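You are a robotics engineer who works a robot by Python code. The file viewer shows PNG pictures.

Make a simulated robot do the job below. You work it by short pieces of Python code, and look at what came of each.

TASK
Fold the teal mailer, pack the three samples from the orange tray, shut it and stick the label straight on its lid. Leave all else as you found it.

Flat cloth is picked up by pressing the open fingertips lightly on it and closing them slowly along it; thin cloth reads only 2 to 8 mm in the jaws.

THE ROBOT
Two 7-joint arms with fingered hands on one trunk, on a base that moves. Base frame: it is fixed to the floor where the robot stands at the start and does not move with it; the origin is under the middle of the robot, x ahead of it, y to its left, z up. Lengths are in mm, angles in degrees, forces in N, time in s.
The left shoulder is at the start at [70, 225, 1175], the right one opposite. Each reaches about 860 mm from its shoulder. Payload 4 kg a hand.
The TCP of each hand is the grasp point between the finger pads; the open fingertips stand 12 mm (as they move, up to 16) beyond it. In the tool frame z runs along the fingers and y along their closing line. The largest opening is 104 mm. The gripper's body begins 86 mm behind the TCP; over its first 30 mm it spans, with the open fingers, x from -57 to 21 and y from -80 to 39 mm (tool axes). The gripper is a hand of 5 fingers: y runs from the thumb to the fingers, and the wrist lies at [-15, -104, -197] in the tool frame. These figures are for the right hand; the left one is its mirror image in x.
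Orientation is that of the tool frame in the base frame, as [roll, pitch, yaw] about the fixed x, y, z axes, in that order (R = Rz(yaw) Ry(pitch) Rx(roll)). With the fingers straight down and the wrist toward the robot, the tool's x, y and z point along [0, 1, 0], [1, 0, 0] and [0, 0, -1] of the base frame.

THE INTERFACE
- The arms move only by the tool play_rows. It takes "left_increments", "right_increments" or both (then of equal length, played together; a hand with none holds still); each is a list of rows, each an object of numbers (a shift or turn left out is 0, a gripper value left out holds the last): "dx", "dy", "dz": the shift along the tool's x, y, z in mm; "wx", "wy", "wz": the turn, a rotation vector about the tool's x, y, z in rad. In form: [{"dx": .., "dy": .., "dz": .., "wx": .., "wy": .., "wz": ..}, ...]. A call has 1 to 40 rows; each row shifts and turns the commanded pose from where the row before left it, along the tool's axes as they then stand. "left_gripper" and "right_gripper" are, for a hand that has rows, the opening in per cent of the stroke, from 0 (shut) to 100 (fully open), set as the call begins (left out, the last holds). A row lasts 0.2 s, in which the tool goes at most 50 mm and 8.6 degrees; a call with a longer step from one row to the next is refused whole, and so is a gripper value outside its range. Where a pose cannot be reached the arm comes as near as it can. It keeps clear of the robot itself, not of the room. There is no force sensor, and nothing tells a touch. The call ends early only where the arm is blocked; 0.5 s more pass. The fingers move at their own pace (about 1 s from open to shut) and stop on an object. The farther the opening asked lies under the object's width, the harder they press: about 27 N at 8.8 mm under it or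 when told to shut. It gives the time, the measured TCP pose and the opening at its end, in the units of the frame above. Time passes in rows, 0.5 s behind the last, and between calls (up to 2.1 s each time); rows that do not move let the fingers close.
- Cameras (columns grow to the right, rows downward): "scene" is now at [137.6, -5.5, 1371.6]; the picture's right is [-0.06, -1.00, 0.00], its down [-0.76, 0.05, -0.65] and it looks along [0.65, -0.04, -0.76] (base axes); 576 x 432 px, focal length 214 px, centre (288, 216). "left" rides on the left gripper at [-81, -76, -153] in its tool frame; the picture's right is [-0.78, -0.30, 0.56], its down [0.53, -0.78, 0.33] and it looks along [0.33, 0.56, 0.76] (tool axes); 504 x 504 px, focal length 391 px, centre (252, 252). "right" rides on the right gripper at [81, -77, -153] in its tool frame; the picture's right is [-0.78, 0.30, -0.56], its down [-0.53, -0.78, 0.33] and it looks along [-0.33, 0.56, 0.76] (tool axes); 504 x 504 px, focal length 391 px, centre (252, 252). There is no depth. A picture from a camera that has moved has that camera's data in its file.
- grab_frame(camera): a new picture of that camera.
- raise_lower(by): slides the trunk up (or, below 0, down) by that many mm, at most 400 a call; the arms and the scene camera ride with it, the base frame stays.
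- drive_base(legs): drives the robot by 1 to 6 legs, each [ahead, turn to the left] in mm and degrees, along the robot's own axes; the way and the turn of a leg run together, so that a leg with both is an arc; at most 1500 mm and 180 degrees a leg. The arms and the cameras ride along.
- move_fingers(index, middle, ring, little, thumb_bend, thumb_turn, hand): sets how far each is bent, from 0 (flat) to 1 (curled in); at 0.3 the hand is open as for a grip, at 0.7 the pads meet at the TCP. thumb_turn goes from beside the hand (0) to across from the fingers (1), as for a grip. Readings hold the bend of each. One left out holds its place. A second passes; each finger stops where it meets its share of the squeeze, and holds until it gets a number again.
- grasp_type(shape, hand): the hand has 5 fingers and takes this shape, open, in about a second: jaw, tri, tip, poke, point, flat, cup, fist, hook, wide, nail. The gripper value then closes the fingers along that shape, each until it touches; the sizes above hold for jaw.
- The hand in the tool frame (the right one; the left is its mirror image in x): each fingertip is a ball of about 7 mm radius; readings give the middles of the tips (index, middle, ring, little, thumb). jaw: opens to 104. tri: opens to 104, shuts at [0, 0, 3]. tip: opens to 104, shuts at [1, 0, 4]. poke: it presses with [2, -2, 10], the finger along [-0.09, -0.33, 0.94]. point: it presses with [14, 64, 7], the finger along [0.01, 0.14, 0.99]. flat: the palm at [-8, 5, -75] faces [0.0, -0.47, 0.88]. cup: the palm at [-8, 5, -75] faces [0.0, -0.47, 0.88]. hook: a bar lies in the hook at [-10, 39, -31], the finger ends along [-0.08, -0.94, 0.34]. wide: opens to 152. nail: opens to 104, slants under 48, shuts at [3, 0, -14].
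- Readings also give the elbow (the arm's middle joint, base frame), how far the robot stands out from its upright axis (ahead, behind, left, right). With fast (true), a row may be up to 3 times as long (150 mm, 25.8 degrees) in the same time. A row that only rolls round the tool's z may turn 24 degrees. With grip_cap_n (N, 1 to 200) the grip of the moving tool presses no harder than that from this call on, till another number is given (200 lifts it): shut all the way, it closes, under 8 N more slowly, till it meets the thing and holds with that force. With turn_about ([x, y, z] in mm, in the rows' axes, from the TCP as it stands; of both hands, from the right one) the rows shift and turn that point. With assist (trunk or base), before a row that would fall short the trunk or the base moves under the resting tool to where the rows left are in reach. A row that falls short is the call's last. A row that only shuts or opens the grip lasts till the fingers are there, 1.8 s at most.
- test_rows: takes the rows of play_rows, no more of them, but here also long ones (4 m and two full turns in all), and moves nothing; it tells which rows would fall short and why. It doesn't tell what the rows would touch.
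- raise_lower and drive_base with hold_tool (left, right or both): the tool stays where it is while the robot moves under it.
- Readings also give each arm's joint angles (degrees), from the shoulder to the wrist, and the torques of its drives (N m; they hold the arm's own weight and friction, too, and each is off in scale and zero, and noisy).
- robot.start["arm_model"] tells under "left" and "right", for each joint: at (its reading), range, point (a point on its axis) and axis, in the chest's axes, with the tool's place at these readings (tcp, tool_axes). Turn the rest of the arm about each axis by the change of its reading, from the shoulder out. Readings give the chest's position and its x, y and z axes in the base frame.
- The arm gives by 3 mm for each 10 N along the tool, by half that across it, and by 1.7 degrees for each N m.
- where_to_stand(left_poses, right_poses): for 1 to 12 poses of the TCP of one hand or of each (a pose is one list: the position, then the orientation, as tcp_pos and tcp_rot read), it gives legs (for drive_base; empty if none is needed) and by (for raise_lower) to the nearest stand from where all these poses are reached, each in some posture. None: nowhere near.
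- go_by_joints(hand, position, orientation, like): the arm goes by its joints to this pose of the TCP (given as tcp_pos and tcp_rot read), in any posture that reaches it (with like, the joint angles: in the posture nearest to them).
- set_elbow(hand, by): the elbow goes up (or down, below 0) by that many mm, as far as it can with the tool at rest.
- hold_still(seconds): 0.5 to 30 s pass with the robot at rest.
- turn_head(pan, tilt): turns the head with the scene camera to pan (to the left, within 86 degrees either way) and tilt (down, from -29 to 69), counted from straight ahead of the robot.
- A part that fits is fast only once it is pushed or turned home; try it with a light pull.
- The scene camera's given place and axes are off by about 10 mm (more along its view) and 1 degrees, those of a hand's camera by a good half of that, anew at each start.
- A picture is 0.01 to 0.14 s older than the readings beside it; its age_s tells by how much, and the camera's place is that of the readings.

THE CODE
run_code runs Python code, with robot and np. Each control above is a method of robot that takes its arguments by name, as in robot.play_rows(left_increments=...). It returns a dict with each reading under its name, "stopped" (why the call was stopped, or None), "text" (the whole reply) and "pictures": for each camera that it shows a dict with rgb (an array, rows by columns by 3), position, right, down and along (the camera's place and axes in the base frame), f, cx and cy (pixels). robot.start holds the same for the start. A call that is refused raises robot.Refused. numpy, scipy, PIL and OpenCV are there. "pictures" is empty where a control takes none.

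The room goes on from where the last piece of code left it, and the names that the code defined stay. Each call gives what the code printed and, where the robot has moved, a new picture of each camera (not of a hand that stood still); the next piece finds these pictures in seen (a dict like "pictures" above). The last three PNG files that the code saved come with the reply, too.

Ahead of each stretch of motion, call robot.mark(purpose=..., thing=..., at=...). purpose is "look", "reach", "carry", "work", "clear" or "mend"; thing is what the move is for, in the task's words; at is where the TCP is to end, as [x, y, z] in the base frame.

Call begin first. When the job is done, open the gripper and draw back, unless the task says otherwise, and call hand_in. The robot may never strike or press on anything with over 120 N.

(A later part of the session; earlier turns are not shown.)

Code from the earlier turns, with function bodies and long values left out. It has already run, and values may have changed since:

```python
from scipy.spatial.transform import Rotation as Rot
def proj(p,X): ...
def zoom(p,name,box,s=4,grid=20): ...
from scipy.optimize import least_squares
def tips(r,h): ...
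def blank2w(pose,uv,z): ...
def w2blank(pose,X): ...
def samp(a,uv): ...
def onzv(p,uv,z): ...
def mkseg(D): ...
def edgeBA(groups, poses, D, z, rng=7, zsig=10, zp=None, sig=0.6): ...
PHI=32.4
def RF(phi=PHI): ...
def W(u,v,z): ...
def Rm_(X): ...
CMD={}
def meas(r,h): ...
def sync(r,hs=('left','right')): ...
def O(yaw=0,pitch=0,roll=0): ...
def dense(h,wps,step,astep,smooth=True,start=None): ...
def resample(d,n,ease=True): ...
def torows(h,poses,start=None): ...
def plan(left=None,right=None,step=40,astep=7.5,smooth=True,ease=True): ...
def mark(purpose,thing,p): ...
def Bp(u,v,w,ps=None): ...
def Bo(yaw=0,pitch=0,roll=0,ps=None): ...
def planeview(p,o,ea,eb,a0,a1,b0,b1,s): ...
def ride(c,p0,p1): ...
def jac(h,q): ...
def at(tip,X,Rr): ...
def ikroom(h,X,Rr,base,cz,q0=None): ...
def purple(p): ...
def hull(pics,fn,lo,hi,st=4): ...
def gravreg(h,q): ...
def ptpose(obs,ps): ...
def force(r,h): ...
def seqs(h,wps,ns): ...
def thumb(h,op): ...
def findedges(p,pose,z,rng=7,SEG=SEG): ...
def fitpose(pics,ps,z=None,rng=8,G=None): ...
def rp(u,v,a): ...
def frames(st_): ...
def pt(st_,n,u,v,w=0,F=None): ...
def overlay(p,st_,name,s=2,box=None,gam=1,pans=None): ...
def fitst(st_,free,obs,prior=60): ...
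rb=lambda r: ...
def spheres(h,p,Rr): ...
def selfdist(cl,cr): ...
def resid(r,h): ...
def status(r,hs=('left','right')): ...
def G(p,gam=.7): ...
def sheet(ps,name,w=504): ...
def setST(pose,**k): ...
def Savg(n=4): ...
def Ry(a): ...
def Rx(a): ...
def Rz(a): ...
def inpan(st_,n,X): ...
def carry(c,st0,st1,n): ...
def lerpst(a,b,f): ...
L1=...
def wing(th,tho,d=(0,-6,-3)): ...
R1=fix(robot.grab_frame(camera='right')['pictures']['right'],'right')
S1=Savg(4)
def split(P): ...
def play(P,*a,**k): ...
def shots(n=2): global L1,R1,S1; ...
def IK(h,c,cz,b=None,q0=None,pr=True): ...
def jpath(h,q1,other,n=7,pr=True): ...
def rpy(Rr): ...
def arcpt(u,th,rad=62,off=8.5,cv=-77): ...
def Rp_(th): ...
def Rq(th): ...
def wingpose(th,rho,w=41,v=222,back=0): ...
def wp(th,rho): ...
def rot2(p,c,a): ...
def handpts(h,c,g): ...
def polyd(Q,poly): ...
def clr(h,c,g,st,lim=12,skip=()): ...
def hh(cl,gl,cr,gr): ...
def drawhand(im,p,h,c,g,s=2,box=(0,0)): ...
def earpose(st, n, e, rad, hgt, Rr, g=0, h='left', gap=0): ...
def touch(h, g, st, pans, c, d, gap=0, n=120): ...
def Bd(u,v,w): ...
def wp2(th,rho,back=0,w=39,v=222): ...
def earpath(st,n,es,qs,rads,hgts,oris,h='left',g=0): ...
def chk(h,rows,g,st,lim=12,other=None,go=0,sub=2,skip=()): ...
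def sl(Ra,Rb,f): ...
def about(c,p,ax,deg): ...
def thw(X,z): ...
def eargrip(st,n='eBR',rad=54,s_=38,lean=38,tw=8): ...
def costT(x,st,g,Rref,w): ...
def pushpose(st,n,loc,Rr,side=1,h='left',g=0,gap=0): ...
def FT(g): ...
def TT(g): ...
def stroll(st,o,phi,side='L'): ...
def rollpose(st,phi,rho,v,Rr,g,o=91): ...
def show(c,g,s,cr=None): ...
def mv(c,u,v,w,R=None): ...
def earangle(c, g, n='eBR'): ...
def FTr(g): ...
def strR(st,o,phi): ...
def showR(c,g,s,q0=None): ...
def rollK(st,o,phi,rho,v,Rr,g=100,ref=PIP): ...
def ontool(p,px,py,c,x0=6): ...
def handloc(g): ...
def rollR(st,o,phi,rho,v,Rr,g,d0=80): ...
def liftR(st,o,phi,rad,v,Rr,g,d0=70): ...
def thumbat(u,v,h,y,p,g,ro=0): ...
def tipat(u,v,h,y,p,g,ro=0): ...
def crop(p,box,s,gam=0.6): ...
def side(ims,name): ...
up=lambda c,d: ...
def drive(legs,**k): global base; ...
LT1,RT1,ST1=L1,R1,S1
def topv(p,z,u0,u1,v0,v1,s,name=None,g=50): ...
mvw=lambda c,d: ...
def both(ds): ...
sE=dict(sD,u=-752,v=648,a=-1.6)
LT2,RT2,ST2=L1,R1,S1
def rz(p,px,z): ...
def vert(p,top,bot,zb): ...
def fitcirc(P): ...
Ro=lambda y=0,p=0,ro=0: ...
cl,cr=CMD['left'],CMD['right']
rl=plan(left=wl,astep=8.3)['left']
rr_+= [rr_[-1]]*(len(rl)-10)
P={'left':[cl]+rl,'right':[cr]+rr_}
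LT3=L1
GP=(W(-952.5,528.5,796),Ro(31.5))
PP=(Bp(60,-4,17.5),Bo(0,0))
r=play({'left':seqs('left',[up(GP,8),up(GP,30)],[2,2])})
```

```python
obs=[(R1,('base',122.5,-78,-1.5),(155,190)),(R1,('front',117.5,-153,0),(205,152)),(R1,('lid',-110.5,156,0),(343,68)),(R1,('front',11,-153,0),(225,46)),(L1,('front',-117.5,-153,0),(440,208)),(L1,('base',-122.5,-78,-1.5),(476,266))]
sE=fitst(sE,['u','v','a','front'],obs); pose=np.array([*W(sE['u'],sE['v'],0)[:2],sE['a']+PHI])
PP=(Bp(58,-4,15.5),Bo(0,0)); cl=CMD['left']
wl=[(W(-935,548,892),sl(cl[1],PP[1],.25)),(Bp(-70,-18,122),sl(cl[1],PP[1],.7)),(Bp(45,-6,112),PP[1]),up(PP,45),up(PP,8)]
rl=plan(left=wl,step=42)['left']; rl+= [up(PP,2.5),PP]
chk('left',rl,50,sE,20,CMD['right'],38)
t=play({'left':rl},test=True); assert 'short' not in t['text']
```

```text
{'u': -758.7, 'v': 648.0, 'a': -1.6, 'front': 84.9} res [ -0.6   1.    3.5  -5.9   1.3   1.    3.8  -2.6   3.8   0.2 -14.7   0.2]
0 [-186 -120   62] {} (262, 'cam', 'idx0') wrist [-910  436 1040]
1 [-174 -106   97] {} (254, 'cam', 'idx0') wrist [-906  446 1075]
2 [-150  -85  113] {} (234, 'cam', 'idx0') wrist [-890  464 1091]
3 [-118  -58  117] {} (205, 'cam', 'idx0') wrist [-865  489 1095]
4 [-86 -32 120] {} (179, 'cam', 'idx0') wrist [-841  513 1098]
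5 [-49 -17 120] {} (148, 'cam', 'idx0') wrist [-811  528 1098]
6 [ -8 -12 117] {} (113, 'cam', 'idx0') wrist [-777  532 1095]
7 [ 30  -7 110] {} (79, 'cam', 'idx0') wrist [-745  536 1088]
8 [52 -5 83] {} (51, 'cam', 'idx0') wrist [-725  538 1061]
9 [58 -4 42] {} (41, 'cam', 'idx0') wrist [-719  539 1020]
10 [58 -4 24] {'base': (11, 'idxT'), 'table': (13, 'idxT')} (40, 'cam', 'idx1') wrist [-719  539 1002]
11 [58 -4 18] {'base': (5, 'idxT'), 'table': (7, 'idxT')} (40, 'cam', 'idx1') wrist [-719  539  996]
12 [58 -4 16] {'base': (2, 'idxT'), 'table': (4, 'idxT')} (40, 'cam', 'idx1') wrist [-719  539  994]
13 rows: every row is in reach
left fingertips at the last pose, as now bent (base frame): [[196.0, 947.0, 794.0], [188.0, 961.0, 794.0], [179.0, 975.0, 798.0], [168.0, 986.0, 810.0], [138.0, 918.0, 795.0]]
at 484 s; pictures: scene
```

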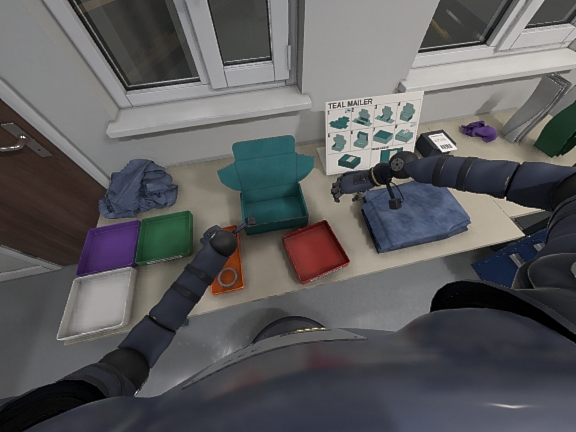

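```python
r=play({'left':rl}); shots(); overlay(L1,sE,'a.png',2,None,0.7,['base','front','back','oR','iR']); print([Rm_(x).round(1).tolist() for x in tips(r,'left')])
```

```text
t 487.2 stopped None chest z 1357.4 tilt [ 0.0002 -0.0002]
  left room [-702.5  643.4  803.4] err [-1.7  1.   6.9] aerr [-0.2  0.1  0.1] F [ 0.1 -0.8  0.3] open 48.3 elbow [-919  352 1144] q [47, -15, -80, 29, 10, -45, 72]
[[-696.5, 673.6, 799.0], [-712.9, 675.1, 799.2], [-729.5, 675.0, 803.9], [-743.4, 671.8, 814.9], [-703.4, 608.4, 800.4]]
at 487 s; pictures: scene, left, a.png
```

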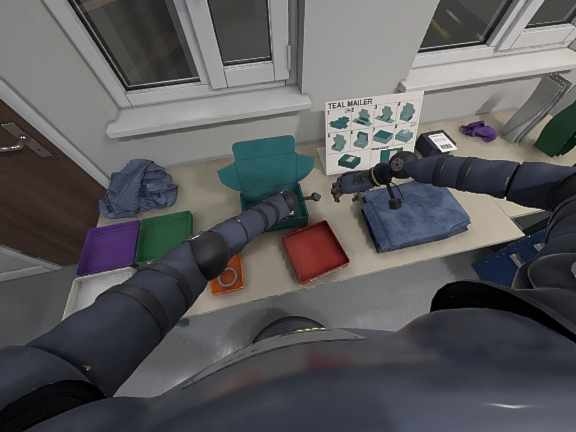

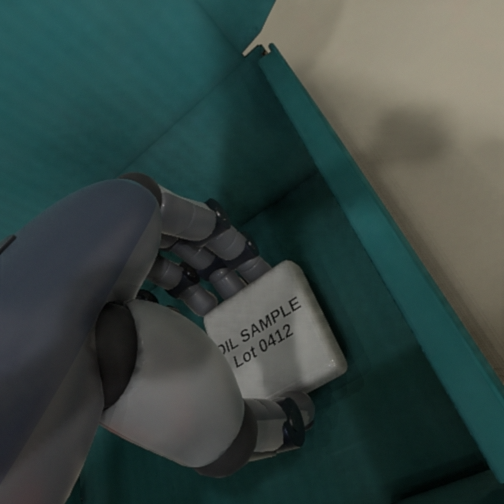

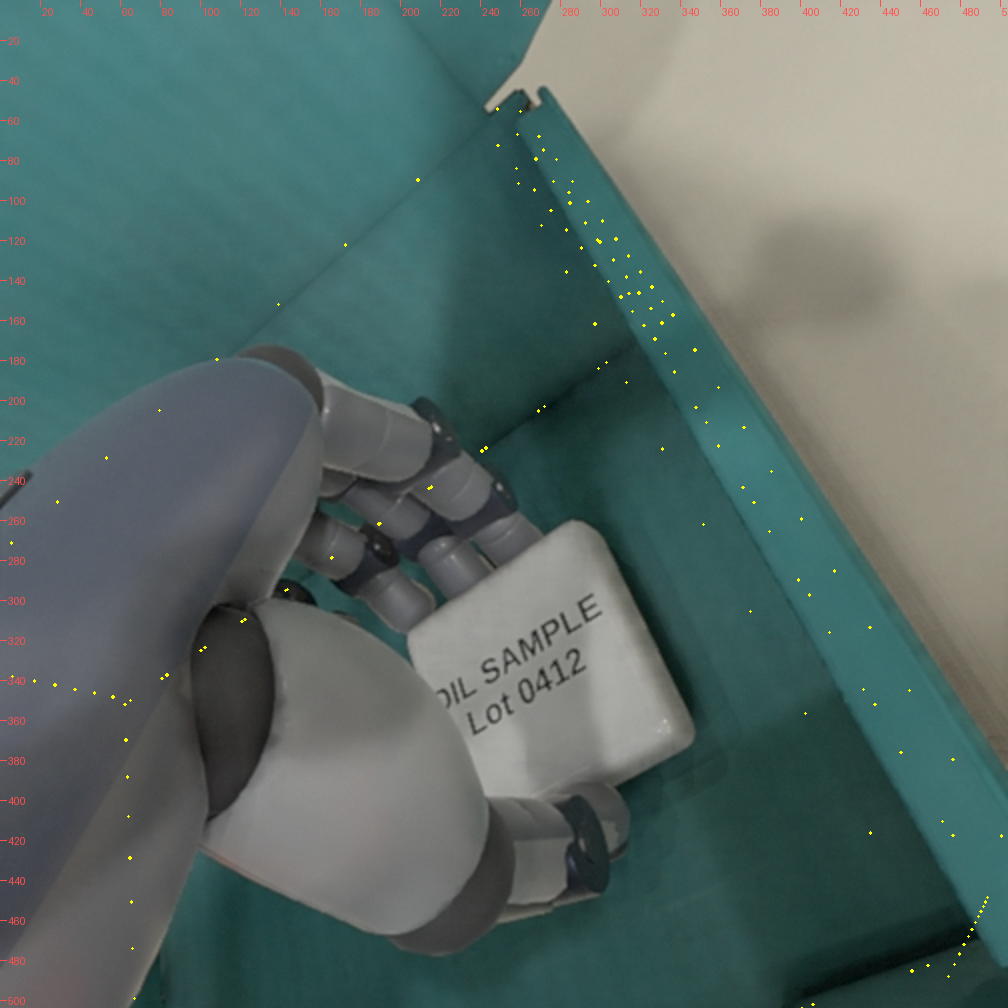

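```python
PP2=up(PP,-5)
r=play({'left':seqs('left',[PP2],[1])+[PP2]})
RC=np.array([-958.5,420.5]); yr=0
GRg=(W(RC[0]-30.5*np.sin(np.radians(yr))+1.5,RC[1]+30.5*np.cos(np.radians(yr)),796),Ro(yr))
rA=[PP2]+seqs('left',[[up(PP,30),(Bp(48,-8,104),PP[1])]],[4])
c0=CMD['left']; CMD['left']=rA[-1]
rB=plan(left=[(Bp(-40,-70,122),PP[1]),(W(-930,480,885),GRg[1]),up(GRg,45),up(GRg,30)],step=44)['left']
chk('left',rB,30,sE,15); CMD['left']=c0
t=play({'left':rA+rB+[GRg]},test=True)
```

```text
t 488.2 stopped None chest z 1357.4 tilt [ 0.0003 -0.0004]
  left room [-702.7  642.5  798.6] err [-1.9  0.1  7.1] aerr [-0.1  0.1  0.2] F [ 0.1 -0.  -1.3] open 48.3 elbow [-914  353 1153] q [49, -16, -87, 27, 16, -44, 75]
0 [ 32 -19 107] {}  wrist [-745  524 1085]
1 [ -3 -44 115] {}  wrist [-781  500 1093]
2 [-38 -70 119] {}  wrist [-817  476 1097]
3 [-73 -97 117] {}  wrist [-851  450 1095]
4 [-107 -124  113] {}  wrist [-885  423 1091]
5 [-141 -152  108] {}  wrist [-919  396 1086]
6 [-170 -177   93] {}  wrist [-948  371 1071]
7 [-188 -197   63] {}  wrist [-967  353 1041]
8 [-193 -202   45] {}  wrist [-972  347 1023]
15 rows: every row is in reach
left fingertips at the last pose, as now bent (base frame): [[-104.0, 1062.0, 799.0], [-112.0, 1076.0, 799.0], [-121.0, 1090.0, 803.0], [-132.0, 1100.0, 815.0], [-162.0, 1031.0, 800.0]]
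at 488 s; pictures: scene, left
```

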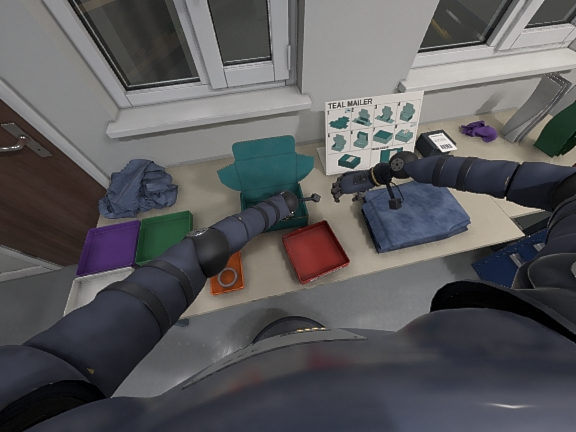

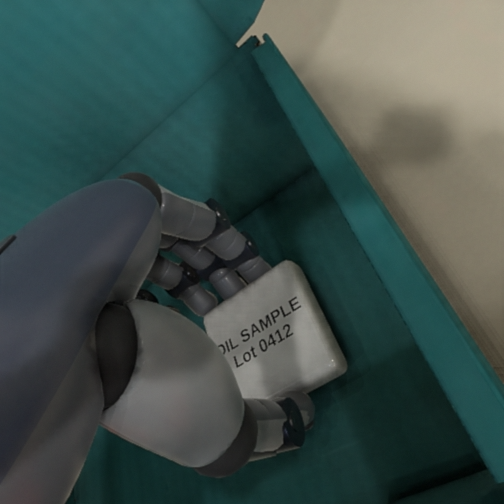

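```python
mark('clear','oil sample packet',rA[-1][0])
r=play({'left':rA},lg=66,quiet=True)
mark('reach','gear ring in the orange tray',GRg[0])
r=play({'left':rB},lg=30); shots(); LT4=L1
topv(L1,798,-1040,-880,350,650,3.3,'b.png',20)
print([Rm_(x).round(1).tolist() for x in tips(r,'left')]); zoom(S1,'c.png',(195,150,340,300),6,20)
```

```text
t 492.7 stopped None chest z 1357.1 tilt [0.0004 0.    ]
  left room [-958.4  448.9  830.3] err [-1.4 -2.1  4.3] aerr [-0.3 -0.2 -0.1] F [-1.4 -0.6  1.7] open 32.0 elbow [-1244   266  1157] q [37, 45, -93, 110, -2, -64, 93]
[[-952.6, 470.7, 826.1], [-969.2, 471.8, 826.6], [-987.0, 471.8, 830.5], [-1001.0, 474.6, 841.5], [-958.4, 424.9, 826.9]]
at 493 s; pictures: scene, left, b.png, c.png
```

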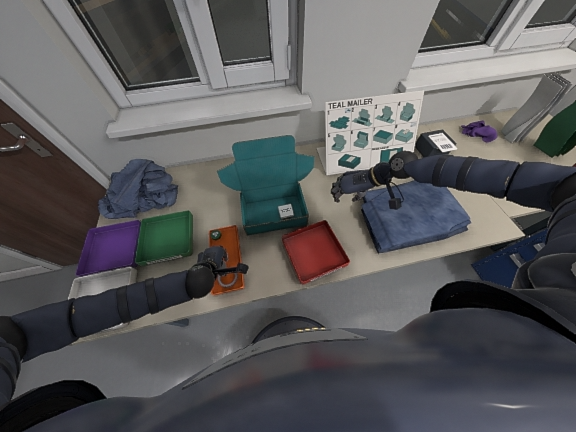

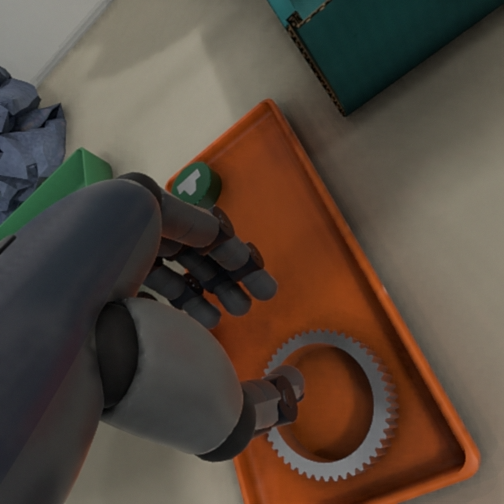

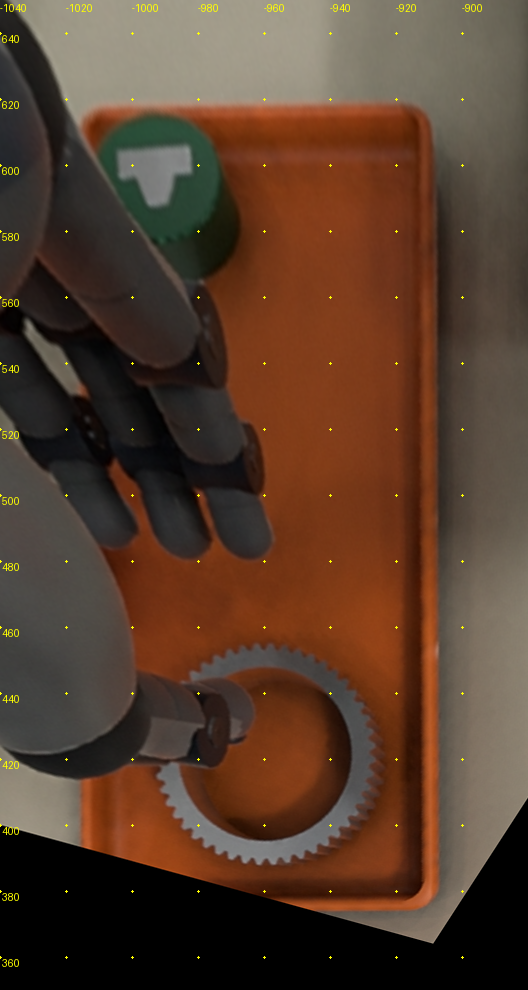

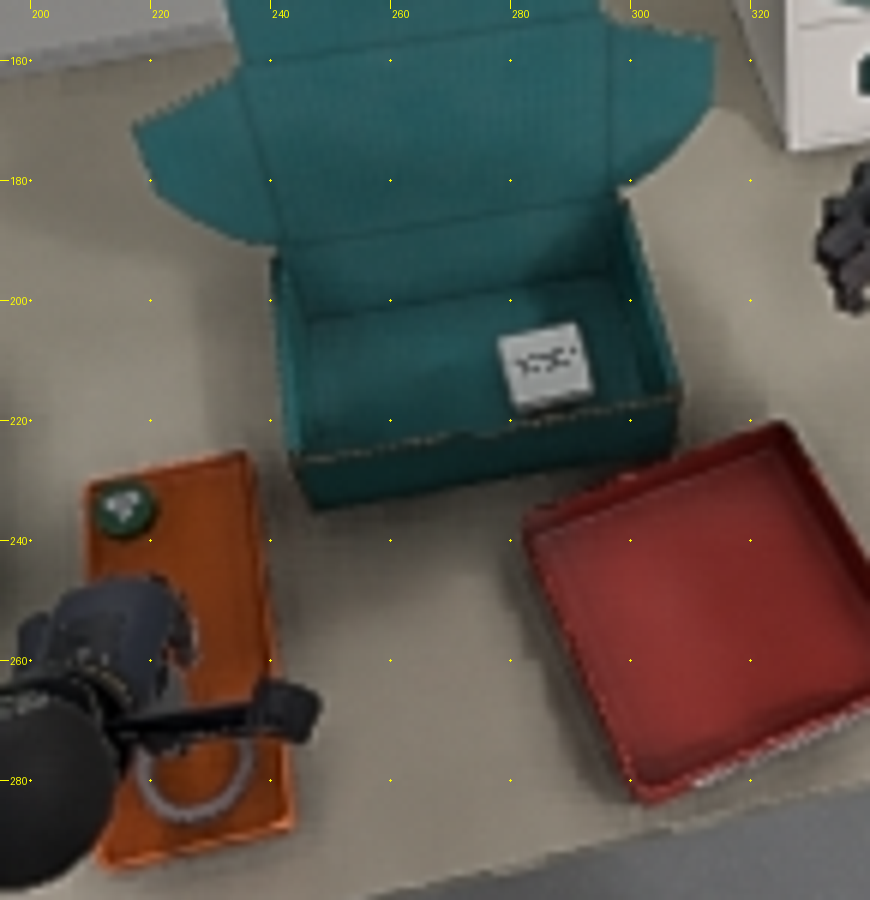

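```python
GRg=(W(-957,453,792.5),Ro(0))
r=play({'left':seqs('left',[up(GRg,8),GRg],[2,2])})
r=play({'left':[GRg]},lg=0,grip_cap_n=25)
print([Rm_(x).round(1).tolist() for x in tips(r,'left')]); shots()
```

```text
t 493.8 stopped None chest z 1357.1 tilt [0.0002 0.    ]
  left room [-959.2  452.1  799.3] err [-2.2 -0.9  6.8] aerr [-0.3 -0.2 -0.1] F [-1.2 -0.4  1.2] open 32.0 elbow [-1233   263  1147] q [35, 43, -93, 103, -5, -61, 94]
t 495.9 stopped None chest z 1357.1 tilt [0.0002 0.0001]
  left room [-959.5  452.   799.2] err [-2.5 -1.   6.7] aerr [-0.3 -0.   0.1] F [-1.2 -0.8  1.1] open 2.7 elbow [-1233   263  1147] q [35, 43, -93, 103, -5, -61, 94]
[[-951.6, 459.1, 794.6], [-969.8, 457.7, 794.3], [-987.3, 453.4, 800.2], [-1002.2, 455.4, 811.6], [-959.5, 443.8, 797.3]]
at 496 s; pictures: scene, left
```

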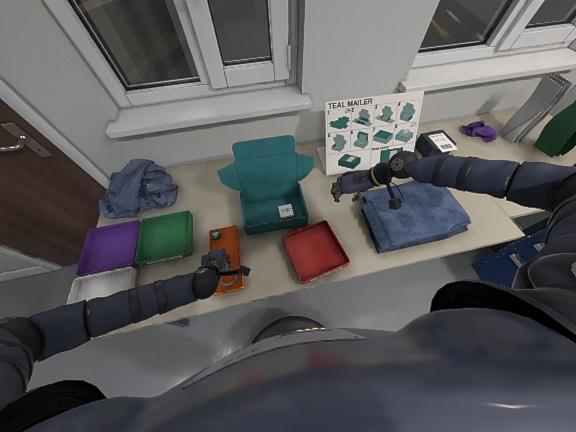

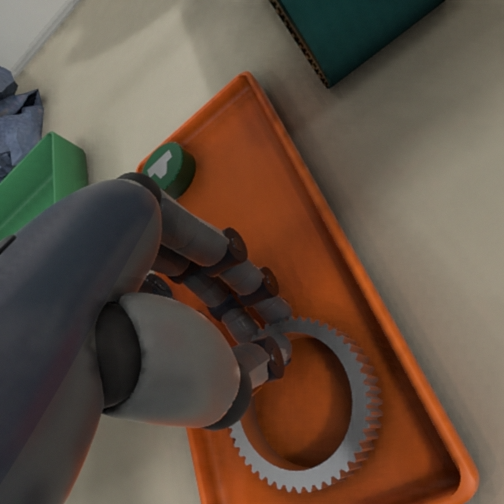

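```python
Lg=L1
PR=(Bp(-50,8,12),Bo(-15,0))
mark('carry','gear ring, into the teal mailer',PR[0])
r=play({'left':seqs('left',[up(GRg,8),up(GRg,24)],[2,2])}); shots(); print([Rm_(x).round(1).tolist() for x in tips(r,'left')])
side([crop(Lg,(200,280,420,504),3),crop(L1,(200,280,420,504),3)],'a.png')
```

```text
t 497.1 stopped None chest z 1358.1 tilt [0.0003 0.0001]
  left room [-958.7  452.5  824.2] err [-1.7 -0.5  7.7] aerr [-0.2 -0.1  0.1] F [-0.6  0.8 -1. ] open 0.0 elbow [-1240   266  1156] q [37, 44, -93, 108, -2, -64, 93]
[[-953.4, 460.4, 820.3], [-971.4, 456.8, 821.2], [-986.5, 454.0, 825.1], [-1000.7, 455.6, 836.3], [-959.0, 445.8, 823.1]]
at 497 s; pictures: scene, left, a.png
```

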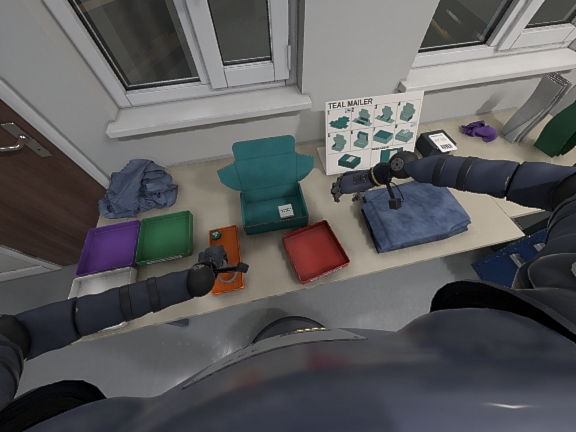

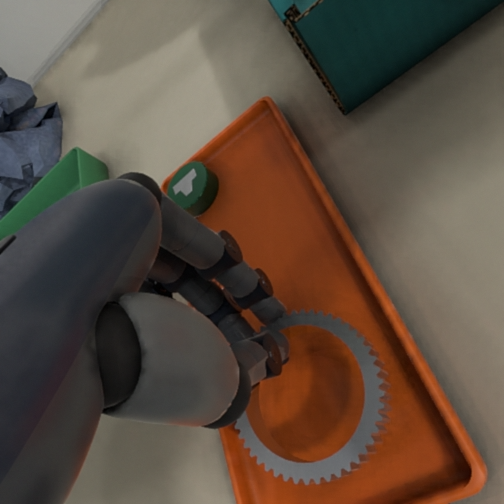

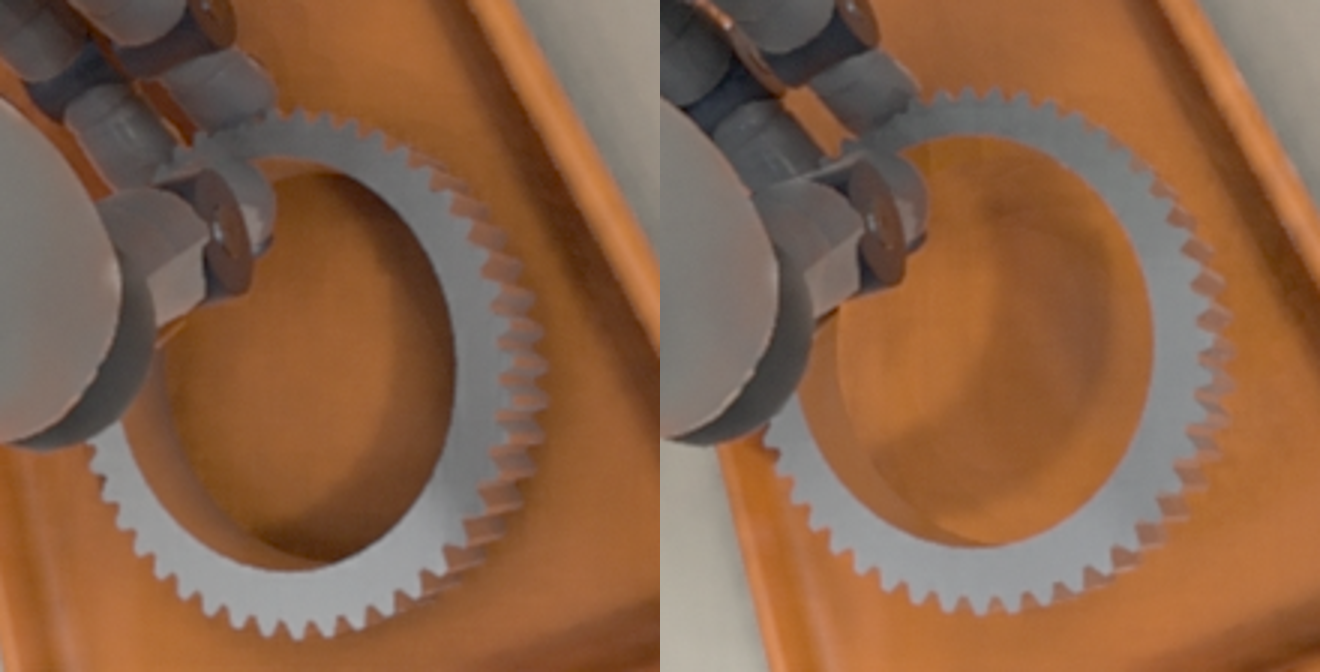

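```python
def fitring(p,pxs,R0,x0):
    def res(x):
        n=Rot.from_euler('xy',x[3:5],degrees=True).apply([0,0,1]); out=[]
        for px in pxs:
            d=p['along']+(px[0]-p['cx'])/p['f']*p['right']+(px[1]-p['cy'])/p['f']*p['down']; t=((x[:3]-p['position'])@n)/(d@n); out.append(np.linalg.norm(p['position']+t*d-x[:3])-R0)
        return np.r_[out,x[3:5]/200]
    so=least_squares(res,np.r_[x0,0,0]); n=Rot.from_euler('xy',so.x[3:5],degrees=True).apply([0,0,1]); return Rm_(so.x[:3]).round(1),Rm_(n).round(2),so.fun.round(1)
a=[(200+x/3,280+y/3) for x,y in [(300,159),(380,188),(430,255),(457,370),(440,460),(390,535),(290,572),(200,542),(150,485),(128,430)]]
b=[(200+(x-660)/3,280+y/3) for x,y in [(975,134),(1060,160),(1120,225),(1153,330),(1140,425),(1085,505),(985,548),(890,520),(835,465),(803,400)]]
print(fitring(Lg,a,26.3,W(-959,422,798))); print(fitring(L1,b,26.3,W(-959,422,822)))
```

```text
(array([-957.9,  423.2,  799.7]), array([-0.03,  0.05,  1.  ]), array([-0.1,  0.3, -0.2, -0.1,  0. ,  0.2, -0.2, -0. ,  0.1, -0. , -0. ,
        0. ]))
(array([-953.2,  426.4,  823.2]), array([ 0.04, -0.02,  1.  ]), array([-0.1,  0.1, -0.1, -0. ,  0. , -0.1,  0.1, -0. , -0.1,  0.1,  0. ,
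        0. ]))
at 497 s; pictures: none, as the robot has not moved
```

```python
sE['u']=-756; pose=np.array([*W(sE['u'],sE['v'],0)[:2],sE['a']+PHI])
PR=(Bp(-50,2,10.5),Bo(-28,0)); cl=CMD['left']
wl=[(W(-935,490,872),sl(cl[1],PR[1],.2)),(Bp(-105,-75,108),sl(cl[1],PR[1],.65)),(Bp(-56,-4,104),PR[1]),up(PR,45),up(PR,8)]
rl=plan(left=wl,step=38)['left']; rl+= [up(PR,2.5),PR]
chk('left',[up(c,7) for c in rl],20,sE,20)
t=play({'left':rl},test=True); assert 'short' not in t['text']
```

```text
0 [-191 -192   55] {}  wrist [-969  358 1033]
1 [-179 -172   83] {}  wrist [-963  378 1061]
2 [-163 -149  100] {}  wrist [-952  403 1078]
3 [-141 -121  106] {}  wrist [-938  432 1084]
4 [-119  -93  111] {'oL': (20, 'midT'), 'tL': (19, 'midT')}  wrist [-922  463 1089]
5 [-98 -65 114] {'tL': (19, 'midT')}  wrist [-907  494 1092]
6 [-78 -35 113] {}  wrist [-892  527 1091]
7 [-60 -11 104] {}  wrist [-881  556 1082]
8 [-52   0  77] {}  wrist [-873  566 1055]
9 [-50   2  42] {'back': (19, 'lit1'), 'lid': (19, 'lit1')}  wrist [-870  568 1020]
10 [-50   2  26] {'back': (18, 'lit1'), 'lid': (20, 'lit1'), 'base': (13, 'idxT'), 'table': (15, 'idxT')}  wrist [-870  568 1004]
11 [-50   2  20] {'base': (8, 'idxT'), 'back': (18, 'lit1'), 'table': (10, 'idxT')}  wrist [-870  568  998]
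12 [-50   2  18] {'base': (5, 'idxT'), 'back': (18, 'lit1'), 'table': (7, 'idxT')}  wrist [-870  568  996]
13 rows: every row is in reach
left fingertips at the last pose, as now bent (base frame): [[126.0, 1026.0, 795.0], [121.0, 1043.0, 796.0], [117.0, 1058.0, 799.0], [119.0, 1072.0, 811.0], [111.0, 1030.0, 797.0]]
at 497 s; pictures: scene
```

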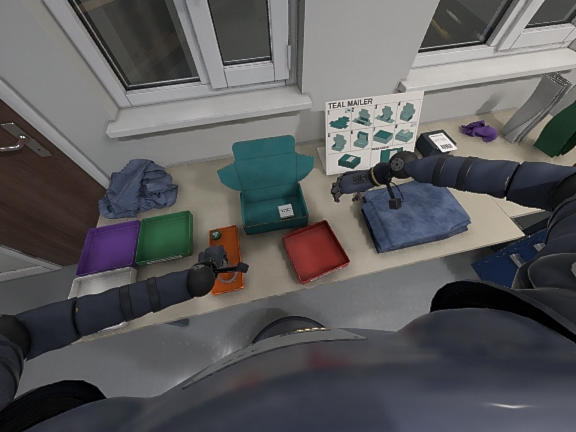

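```python
r=play({'left':rl}); shots(); print([Rm_(x).round(1).tolist() for x in tips(r,'left')])
# disc measurement from the stored close views
for nm_,p,pxs in [('LT1',LT1,[(317,480),(321,466),(332,459.5),(345,464),(357,478),(362,497),(319,495)])]:
    for z in (797,799,801): print(nm_,z,fitcirc([rz(p,px,z) for px in pxs]))
side([crop(Lg,(130,120,230,220),7),crop(LT3,(215,170,315,270),7)],'a.png')
```

```text
t 500.1 stopped None chest z 1358.7 tilt [0.0004 0.    ]
  left room [-805.7  652.   798.7] err [0.2 0.7 7.2] aerr [ 0. -0. -0.] F [ 0.5  1.3 -1.9] open 1.0 elbow [-1056   386  1165] q [55, 9, -99, 50, 41, -26, 43]
[[-796.0, 655.5, 794.7], [-812.8, 662.4, 795.6], [-829.2, 667.1, 799.7], [-840.7, 675.5, 810.9], [-808.7, 645.7, 796.9]]
LT1 797 (array([-991.1,  594.3]), np.float64(20.2))
LT1 799 (array([-991.3,  592.5]), np.float64(20.1))
LT1 801 (array([-991.5,  590.7]), np.float64(19.9))
at 500 s; pictures: scene, left, a.png
```

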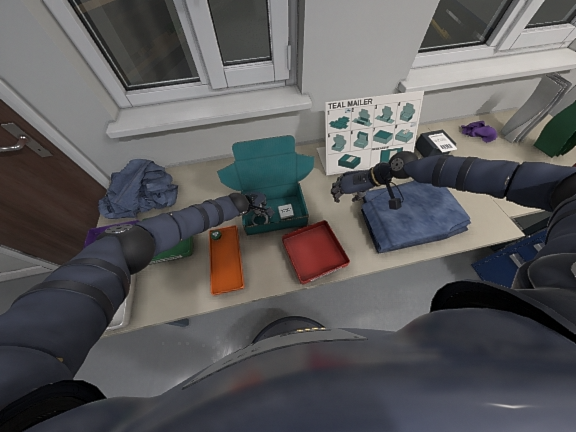

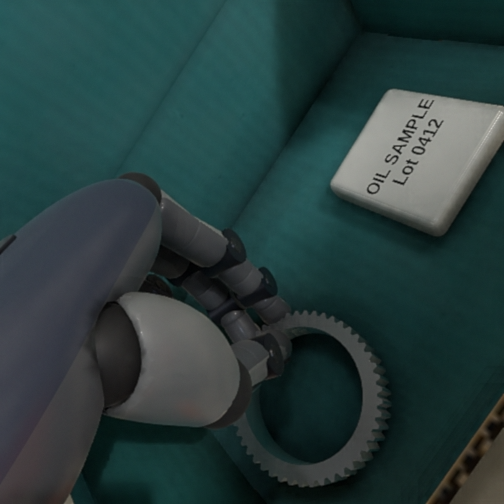

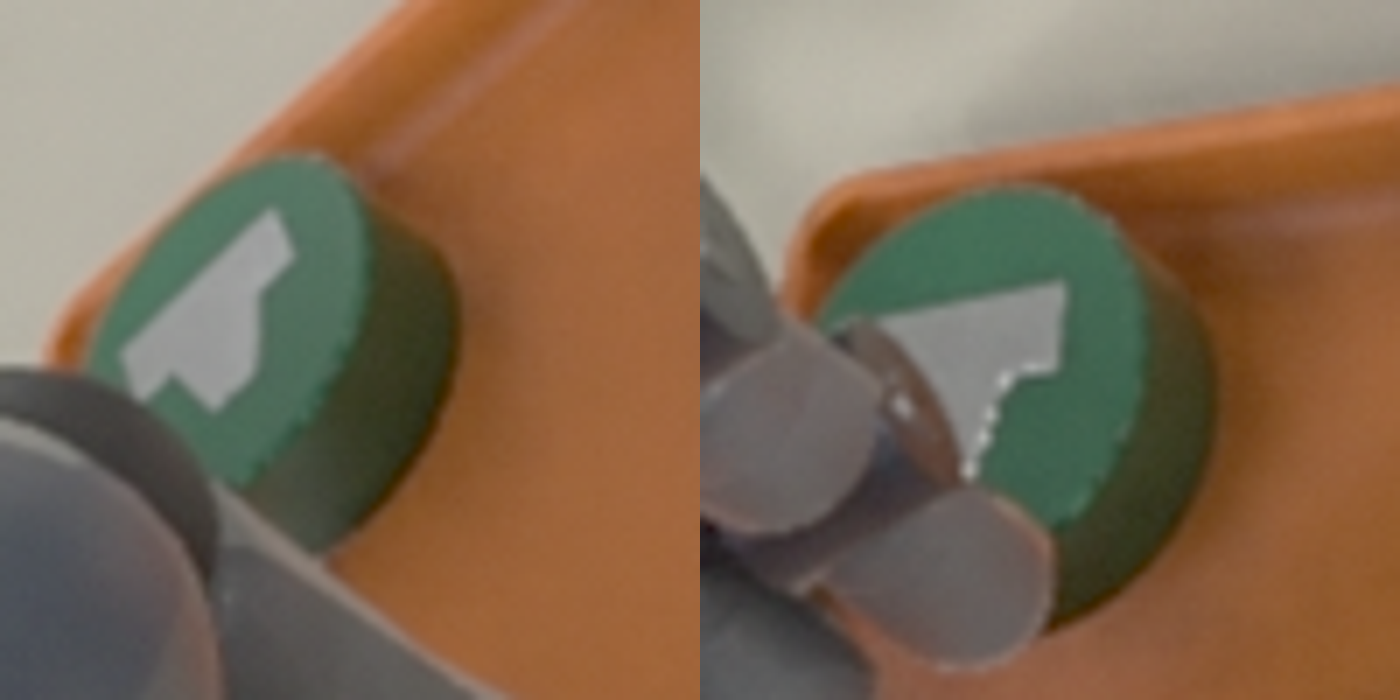

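```python
def tri2(obs):
    A=np.zeros((3,3));b=np.zeros(3)
    for p,px in obs:
        d=p['along']+(px[0]-p['cx'])/p['f']*p['right']+(px[1]-p['cy'])/p['f']*p['down']; d/=np.linalg.norm(d); M=np.eye(3)-np.outer(d,d); A+=M; b+=M@p['position']
    X=np.linalg.solve(A,b); return Rm_(X).round(1),[ (proj(p,X)-px).round(1).tolist() for p,px in obs]
print('mark',tri2([(Lg,(169.3,149.6)),(LT3,(267.4,210.1)),(LT1,(330.5,474.5))]))
print('mark',tri2([(Lg,(169.3,149.6)),(LT3,(267.4,210.1))]))
print('tray corner',tri2([(Lg,(246,73)),(LT3,(388,176)),(LT1,(281,400)),(LT2,(400,383))]))
for z in (798,800,802):
    print(z,fitcirc([rz(Lg,(130+x/7,120+y/7),z) for x,y in [(85,370),(120,290),(200,195),(300,155),(355,190),(370,260),(350,350),(300,425),(245,485)]]),fitcirc([rz(LT3,(215+(x-700)/7,170+y/7),z) for x,y in [(822,325),(900,230),(1010,184),(1100,215),(1145,320),(1130,430),(1075,515)]]))
for z in (782,784,786):
    print(z,'bottom',fitcirc([rz(Lg,(130+x/7,120+y/7),z) for x,y in [(440,255),(460,320),(445,410),(400,480),(335,545)]]),fitcirc([rz(LT3,(215+(x-700)/7,170+y/7),z) for x,y in [(1200,320),(1218,400),(1200,490),(1140,575),(1050,632)]]))
for z in (792,794): print(z,'rim top back',[rz(LT3,(215+(x-700)/7,170+y/7),z).round(1).tolist() for x,y in [(900,172),(900,190),(1300,103),(1300,122),(795,260),(810,265)]])
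```

```text
mark (array([-980.9,  601.6,  798.9]), [[2.4, 1.2], [2.2, 7.7], [-6.6, 5.7]])
mark (array([-984.5,  608.1,  796.7]), [[-0.6, 0.1], [0.7, 0.2]])
tray corner (array([-911.2,  617. ,  795.6]), [[2.1, -1.1], [1.3, 5.2], [-3.2, 2.0], [2.8, 3.2]])
798 (array([-993.2,  596. ]), np.float64(19.6)) (array([-993.6,  598.5]), np.float64(19.3))
800 (array([-991.7,  593.2]), np.float64(19.4)) (array([-992.1,  597.6]), np.float64(19.1))
802 (array([-990.3,  590.5]), np.float64(19.1)) (array([-990.6,  596.6]), np.float64(18.9))
782 bottom (array([-994.7,  599.5]), np.float64(19.3)) (array([-996.1,  599.3]), np.float64(19.6))
784 bottom (array([-993.4,  597. ]), np.float64(19.1)) (array([-994.7,  598.4]), np.float64(19.4))
786 bottom (array([-992.1,  594.5]), np.float64(18.9)) (array([-993.3,  597.5]), np.float64(19.2))
792 rim top back [[-1010.1, 624.8, 792.0], [-1009.7, 622.8, 792.0], [-966.4, 625.5, 792.0], [-966.1, 623.5, 792.0], [-1021.3, 616.8, 792.0], [-1019.3, 616.0, 792.0]]
794 rim top back [[-1008.4, 623.6, 794.0], [-1008.0, 621.7, 794.0], [-965.2, 624.2, 794.0], [-964.9, 622.3, 794.0], [-1019.6, 615.6, 794.0], [-1017.5, 614.8, 794.0]]
at 500 s; pictures: none, as the robot has not moved
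```

```python
c0=CMD['left']
rA=[c0]+seqs('left',[[up(c0,30),(Bp(-56,-4,98),c0[1])]],[4])
mark('clear','gear ring',rA[-1][0])
r=play({'left':rA},lg=26,quiet=True); 
off=meas(r,'left')[0]-CMD['left'][0]; print(Rm_(off).round(1)); sync(r,['left'])
DC=np.array([-993,596.]); g=62
HK=(W(DC[0]+2.5,DC[1]+31-FT(g)[1],801.5+FT(g)[2]),Ro(0))
rB=plan(left=[(Bp(-140,-30,118),sl(c0[1],HK[1],.5)),(W(-980,592,880),HK[1]),up(HK,22)],step=40)['left']
chk('left',rB,g,sE,15)
t=play({'left':rB+[HK]},test=True); assert 'short' not in t['text']
mark('reach','green disc in the orange tray',HK[0])
r=play({'left':rB},lg=g); shots(); topv(L1,799,-1040,-900,500,650,5,'b.png',20)
print([Rm_(x).round(1).tolist() for x in tips(r,'left')]); zoom(S1,'c.png',(195,150,340,300),6,20)
```

```text
[-1.7  0.5  7. ]
0 [-74  -9 108] {}  wrist [-890  555 1086]
1 [-111  -21  113] {}  wrist [-917  538 1091]
2 [-147  -33  115] {}  wrist [-943  521 1093]
3 [-183  -47  108] {}  wrist [-968  505 1086]
4 [-214  -59   95] {}  wrist [-988  491 1073]
5 [-229  -65   65] {}  wrist [-1002   485  1043]
6 [-233  -67   48] {}  wrist [-1005   484  1026]
8 rows: every row is in reach
left fingertips at the last pose, as now bent (base frame): [[-14.0, 1156.0, 804.0], [-23.0, 1170.0, 804.0], [-32.0, 1185.0, 808.0], [-38.0, 1199.0, 820.0], [-53.0, 1138.0, 805.0]]
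t 504.1 stopped None chest z 1359.8 tilt [0.0002 0.0001]
  left room [-988.8  588.4  828.1] err [ 1.7  0.7 -1.3] aerr [ 0.1 -0.2  0. ] F [-0.7 -0.5  0.7] open 63.0 elbow [-1216   316  1180] q [47, 39, -90, 87, 14, -48, 80]
[[-982.8, 627.7, 823.8], [-999.8, 627.3, 824.2], [-1016.1, 628.1, 827.9], [-1031.3, 630.2, 839.5], [-988.6, 547.9, 825.2]]
at 504 s; pictures: scene, left, b.png, c.png
```

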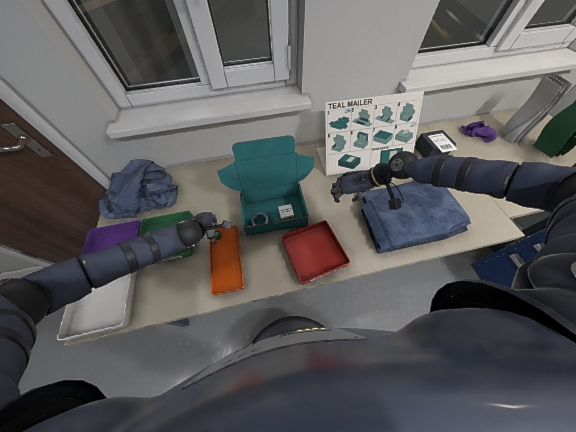

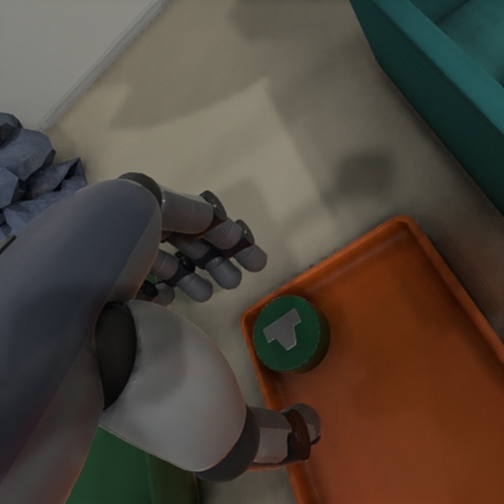

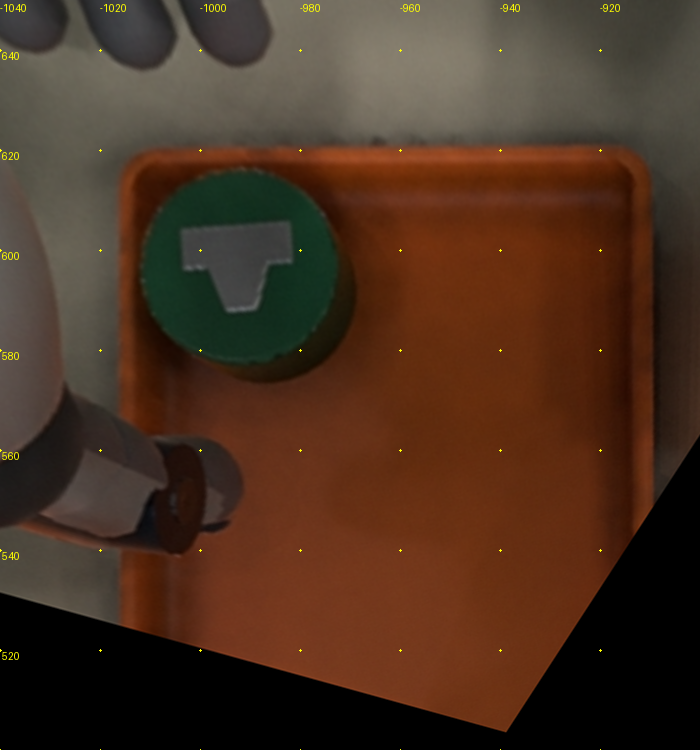

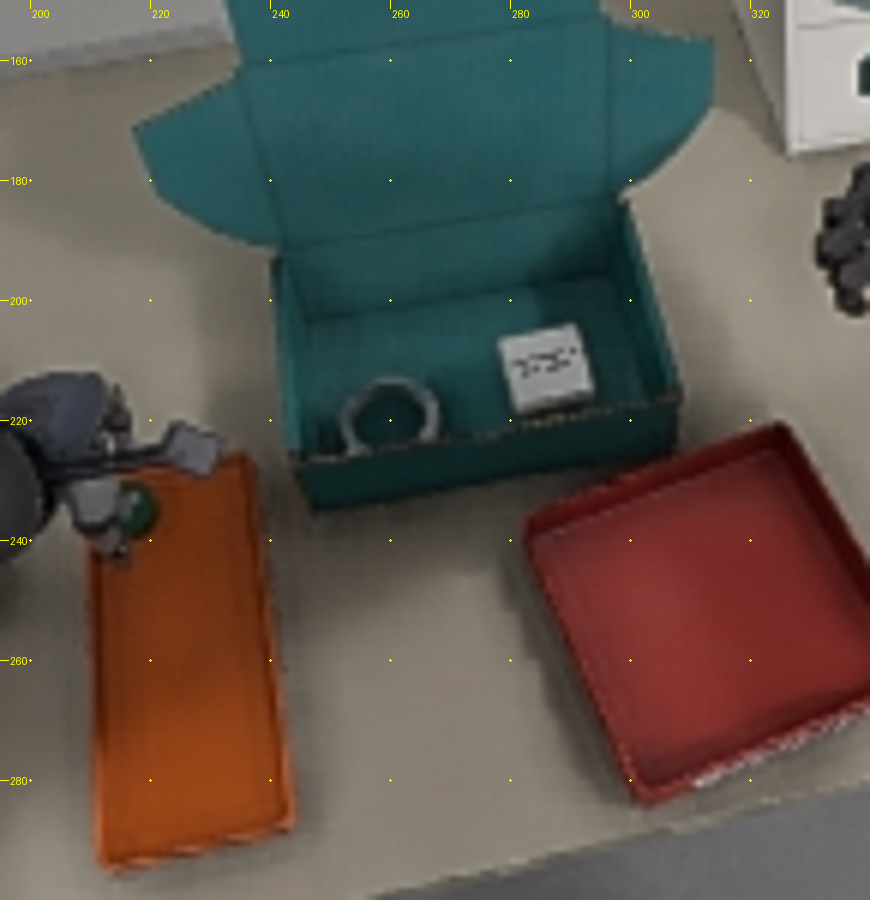

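```python
h0=(W(-993,587.5,806),Ro(0)); h1=(W(-989,572,806),Ro(0)); h2=(W(-981,560,805),Ro(0)); h3=(W(-980,564,798),Ro(0))
r=play({'left':seqs('left',[h0,[h1,h2],h3],[2,3,2])}); shots(); topv(L1,799,-1040,-900,500,650,5,'b.png',20)
print([Rm_(x).round(1).tolist() for x in tips(r,'left')])
```

```text
t 506.0 stopped None chest z 1359.3 tilt [-0.0007 -0.0006]
  left room [-979.7  566.4  804.3] err [0.3 2.4 6.3] aerr [1.1 0.1 0.2] F [-3.6  1.4 10.3] open 62.9 elbow [-1208   304  1159] q [42, 38, -88, 86, 7, -49, 84]
[[-973.8, 605.7, 800.6], [-991.9, 602.5, 801.9], [-1007.1, 606.0, 804.9], [-1022.2, 607.9, 816.7], [-979.4, 525.9, 800.7]]
at 506 s; pictures: scene, left, b.png
```

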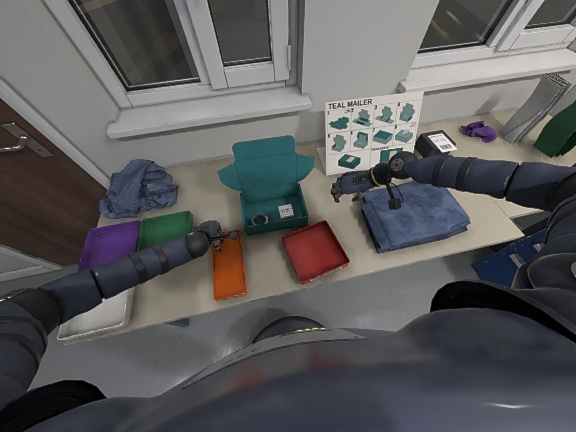

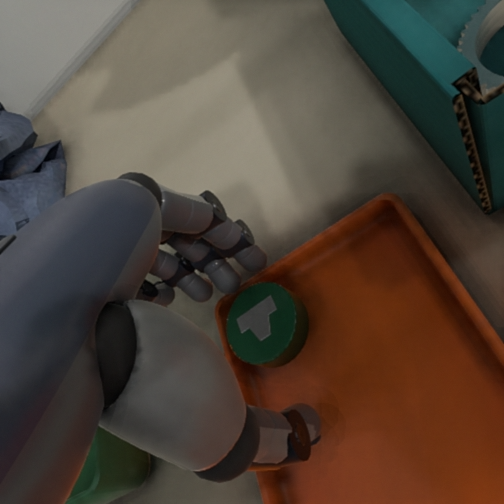

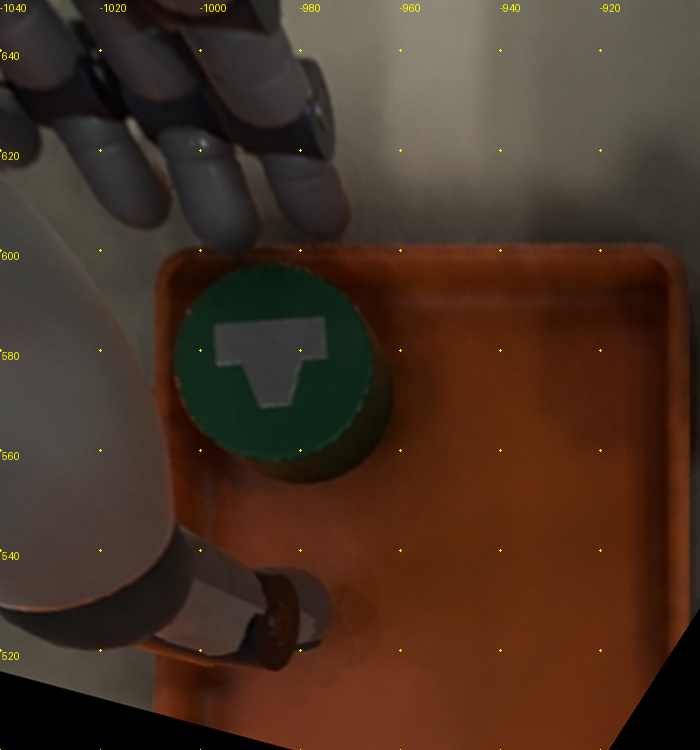

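```python
h0=(W(-982,565,809.3),Ro(0)); h1=(W(-980,553,809.3),Ro(0)); h2=(W(-972,540,809.3),Ro(0))
mark('mend','green disc in the orange tray',h2[0])
r=play({'left':seqs('left',[h0,[h1,h2]],[2,3])}); shots(); topv(L1,799,-1040,-900,480,630,5,'b.png',20)
print([Rm_(x).round(1).tolist() for x in tips(r,'left')])
```

```text
t 507.4 stopped None chest z 1358.7 tilt [ 0.     -0.0002]
  left room [-970.7  538.1  810.3] err [ 1.3 -1.9  1. ] aerr [ 0.1 -0.2  0. ] F [-1.2 -0.2  1. ] open 64.0 elbow [-1222   294  1157] q [42, 40, -90, 92, 6, -53, 86]
[[-965.3, 577.9, 806.5], [-981.5, 576.8, 806.6], [-998.0, 577.8, 810.1], [-1013.1, 579.9, 821.7], [-970.5, 497.5, 807.4]]
at 507 s; pictures: scene, left, b.png
```

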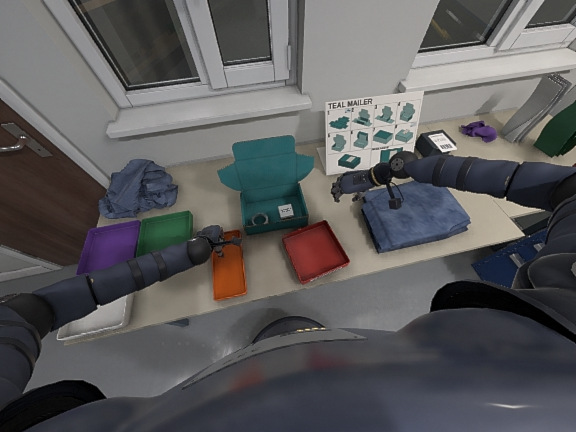

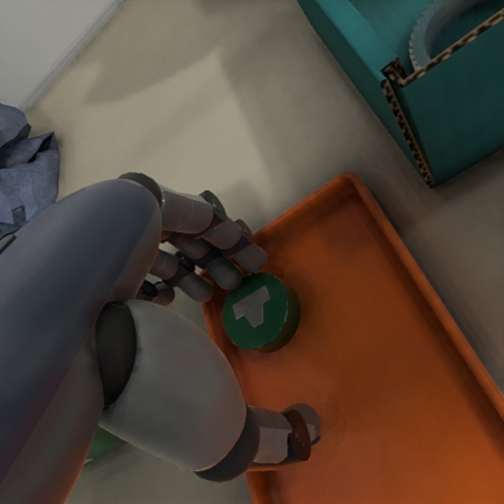

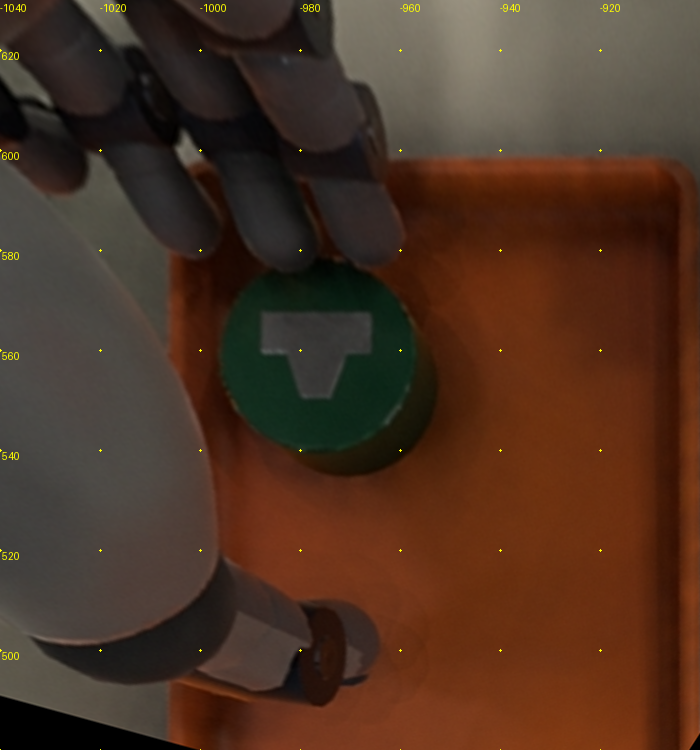

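```python
R7=Ro(0,0,6)
h0=(W(-973,547.5,808),Ro(0,0,3)); GD=(W(-973.5,548.5,797),R7)
mark('reach','green disc in the orange tray',GD[0])
r=play({'left':seqs('left',[h0,GD],[1,2])+[GD]}); print([Rm_(x).round(1).tolist() for x in tips(r,'left')])
F=force(r,'left'); 
if tips(r,'left')[0][2]<797:
    r=play({'left':[GD]},lg=0,grip_cap_n=14); print([Rm_(x).round(1).tolist() for x in tips(r,'left')])
shots(); topv(L1,799,-1040,-900,480,630,5,'b.png',20)
```

```text
t 508.7 stopped None chest z 1358.8 tilt [ 0.     -0.0002]
  left room [-972.6  548.3  797.9] err [ 0.9 -0.2  0.9] aerr [ 0.3  0.  -0. ] F [-0.7 -1.2  2.5] open 63.5 elbow [-1197   307  1148] q [42, 35, -91, 88, 5, -57, 84]
[[-967.6, 588.1, 793.7], [-983.6, 587.4, 795.3], [-999.8, 588.0, 800.8], [-1013.6, 590.0, 814.0], [-972.7, 507.7, 794.9]]
t 510.4 stopped None chest z 1358.7 tilt [ 0.0001 -0.0001]
  left room [-972.7  548.7  798. ] err [0.8 0.2 1. ] aerr [0.4 0.  0.2] F [-1.   0.6  2.4] open 35.3 elbow [-1197   307  1148] q [42, 35, -91, 88, 5, -57, 84]
[[-967.5, 571.5, 793.5], [-984.6, 571.9, 795.0], [-1000.7, 565.8, 801.4], [-1012.6, 570.5, 814.9], [-972.7, 520.8, 794.7]]
at 510 s; pictures: scene, left, b.png
```

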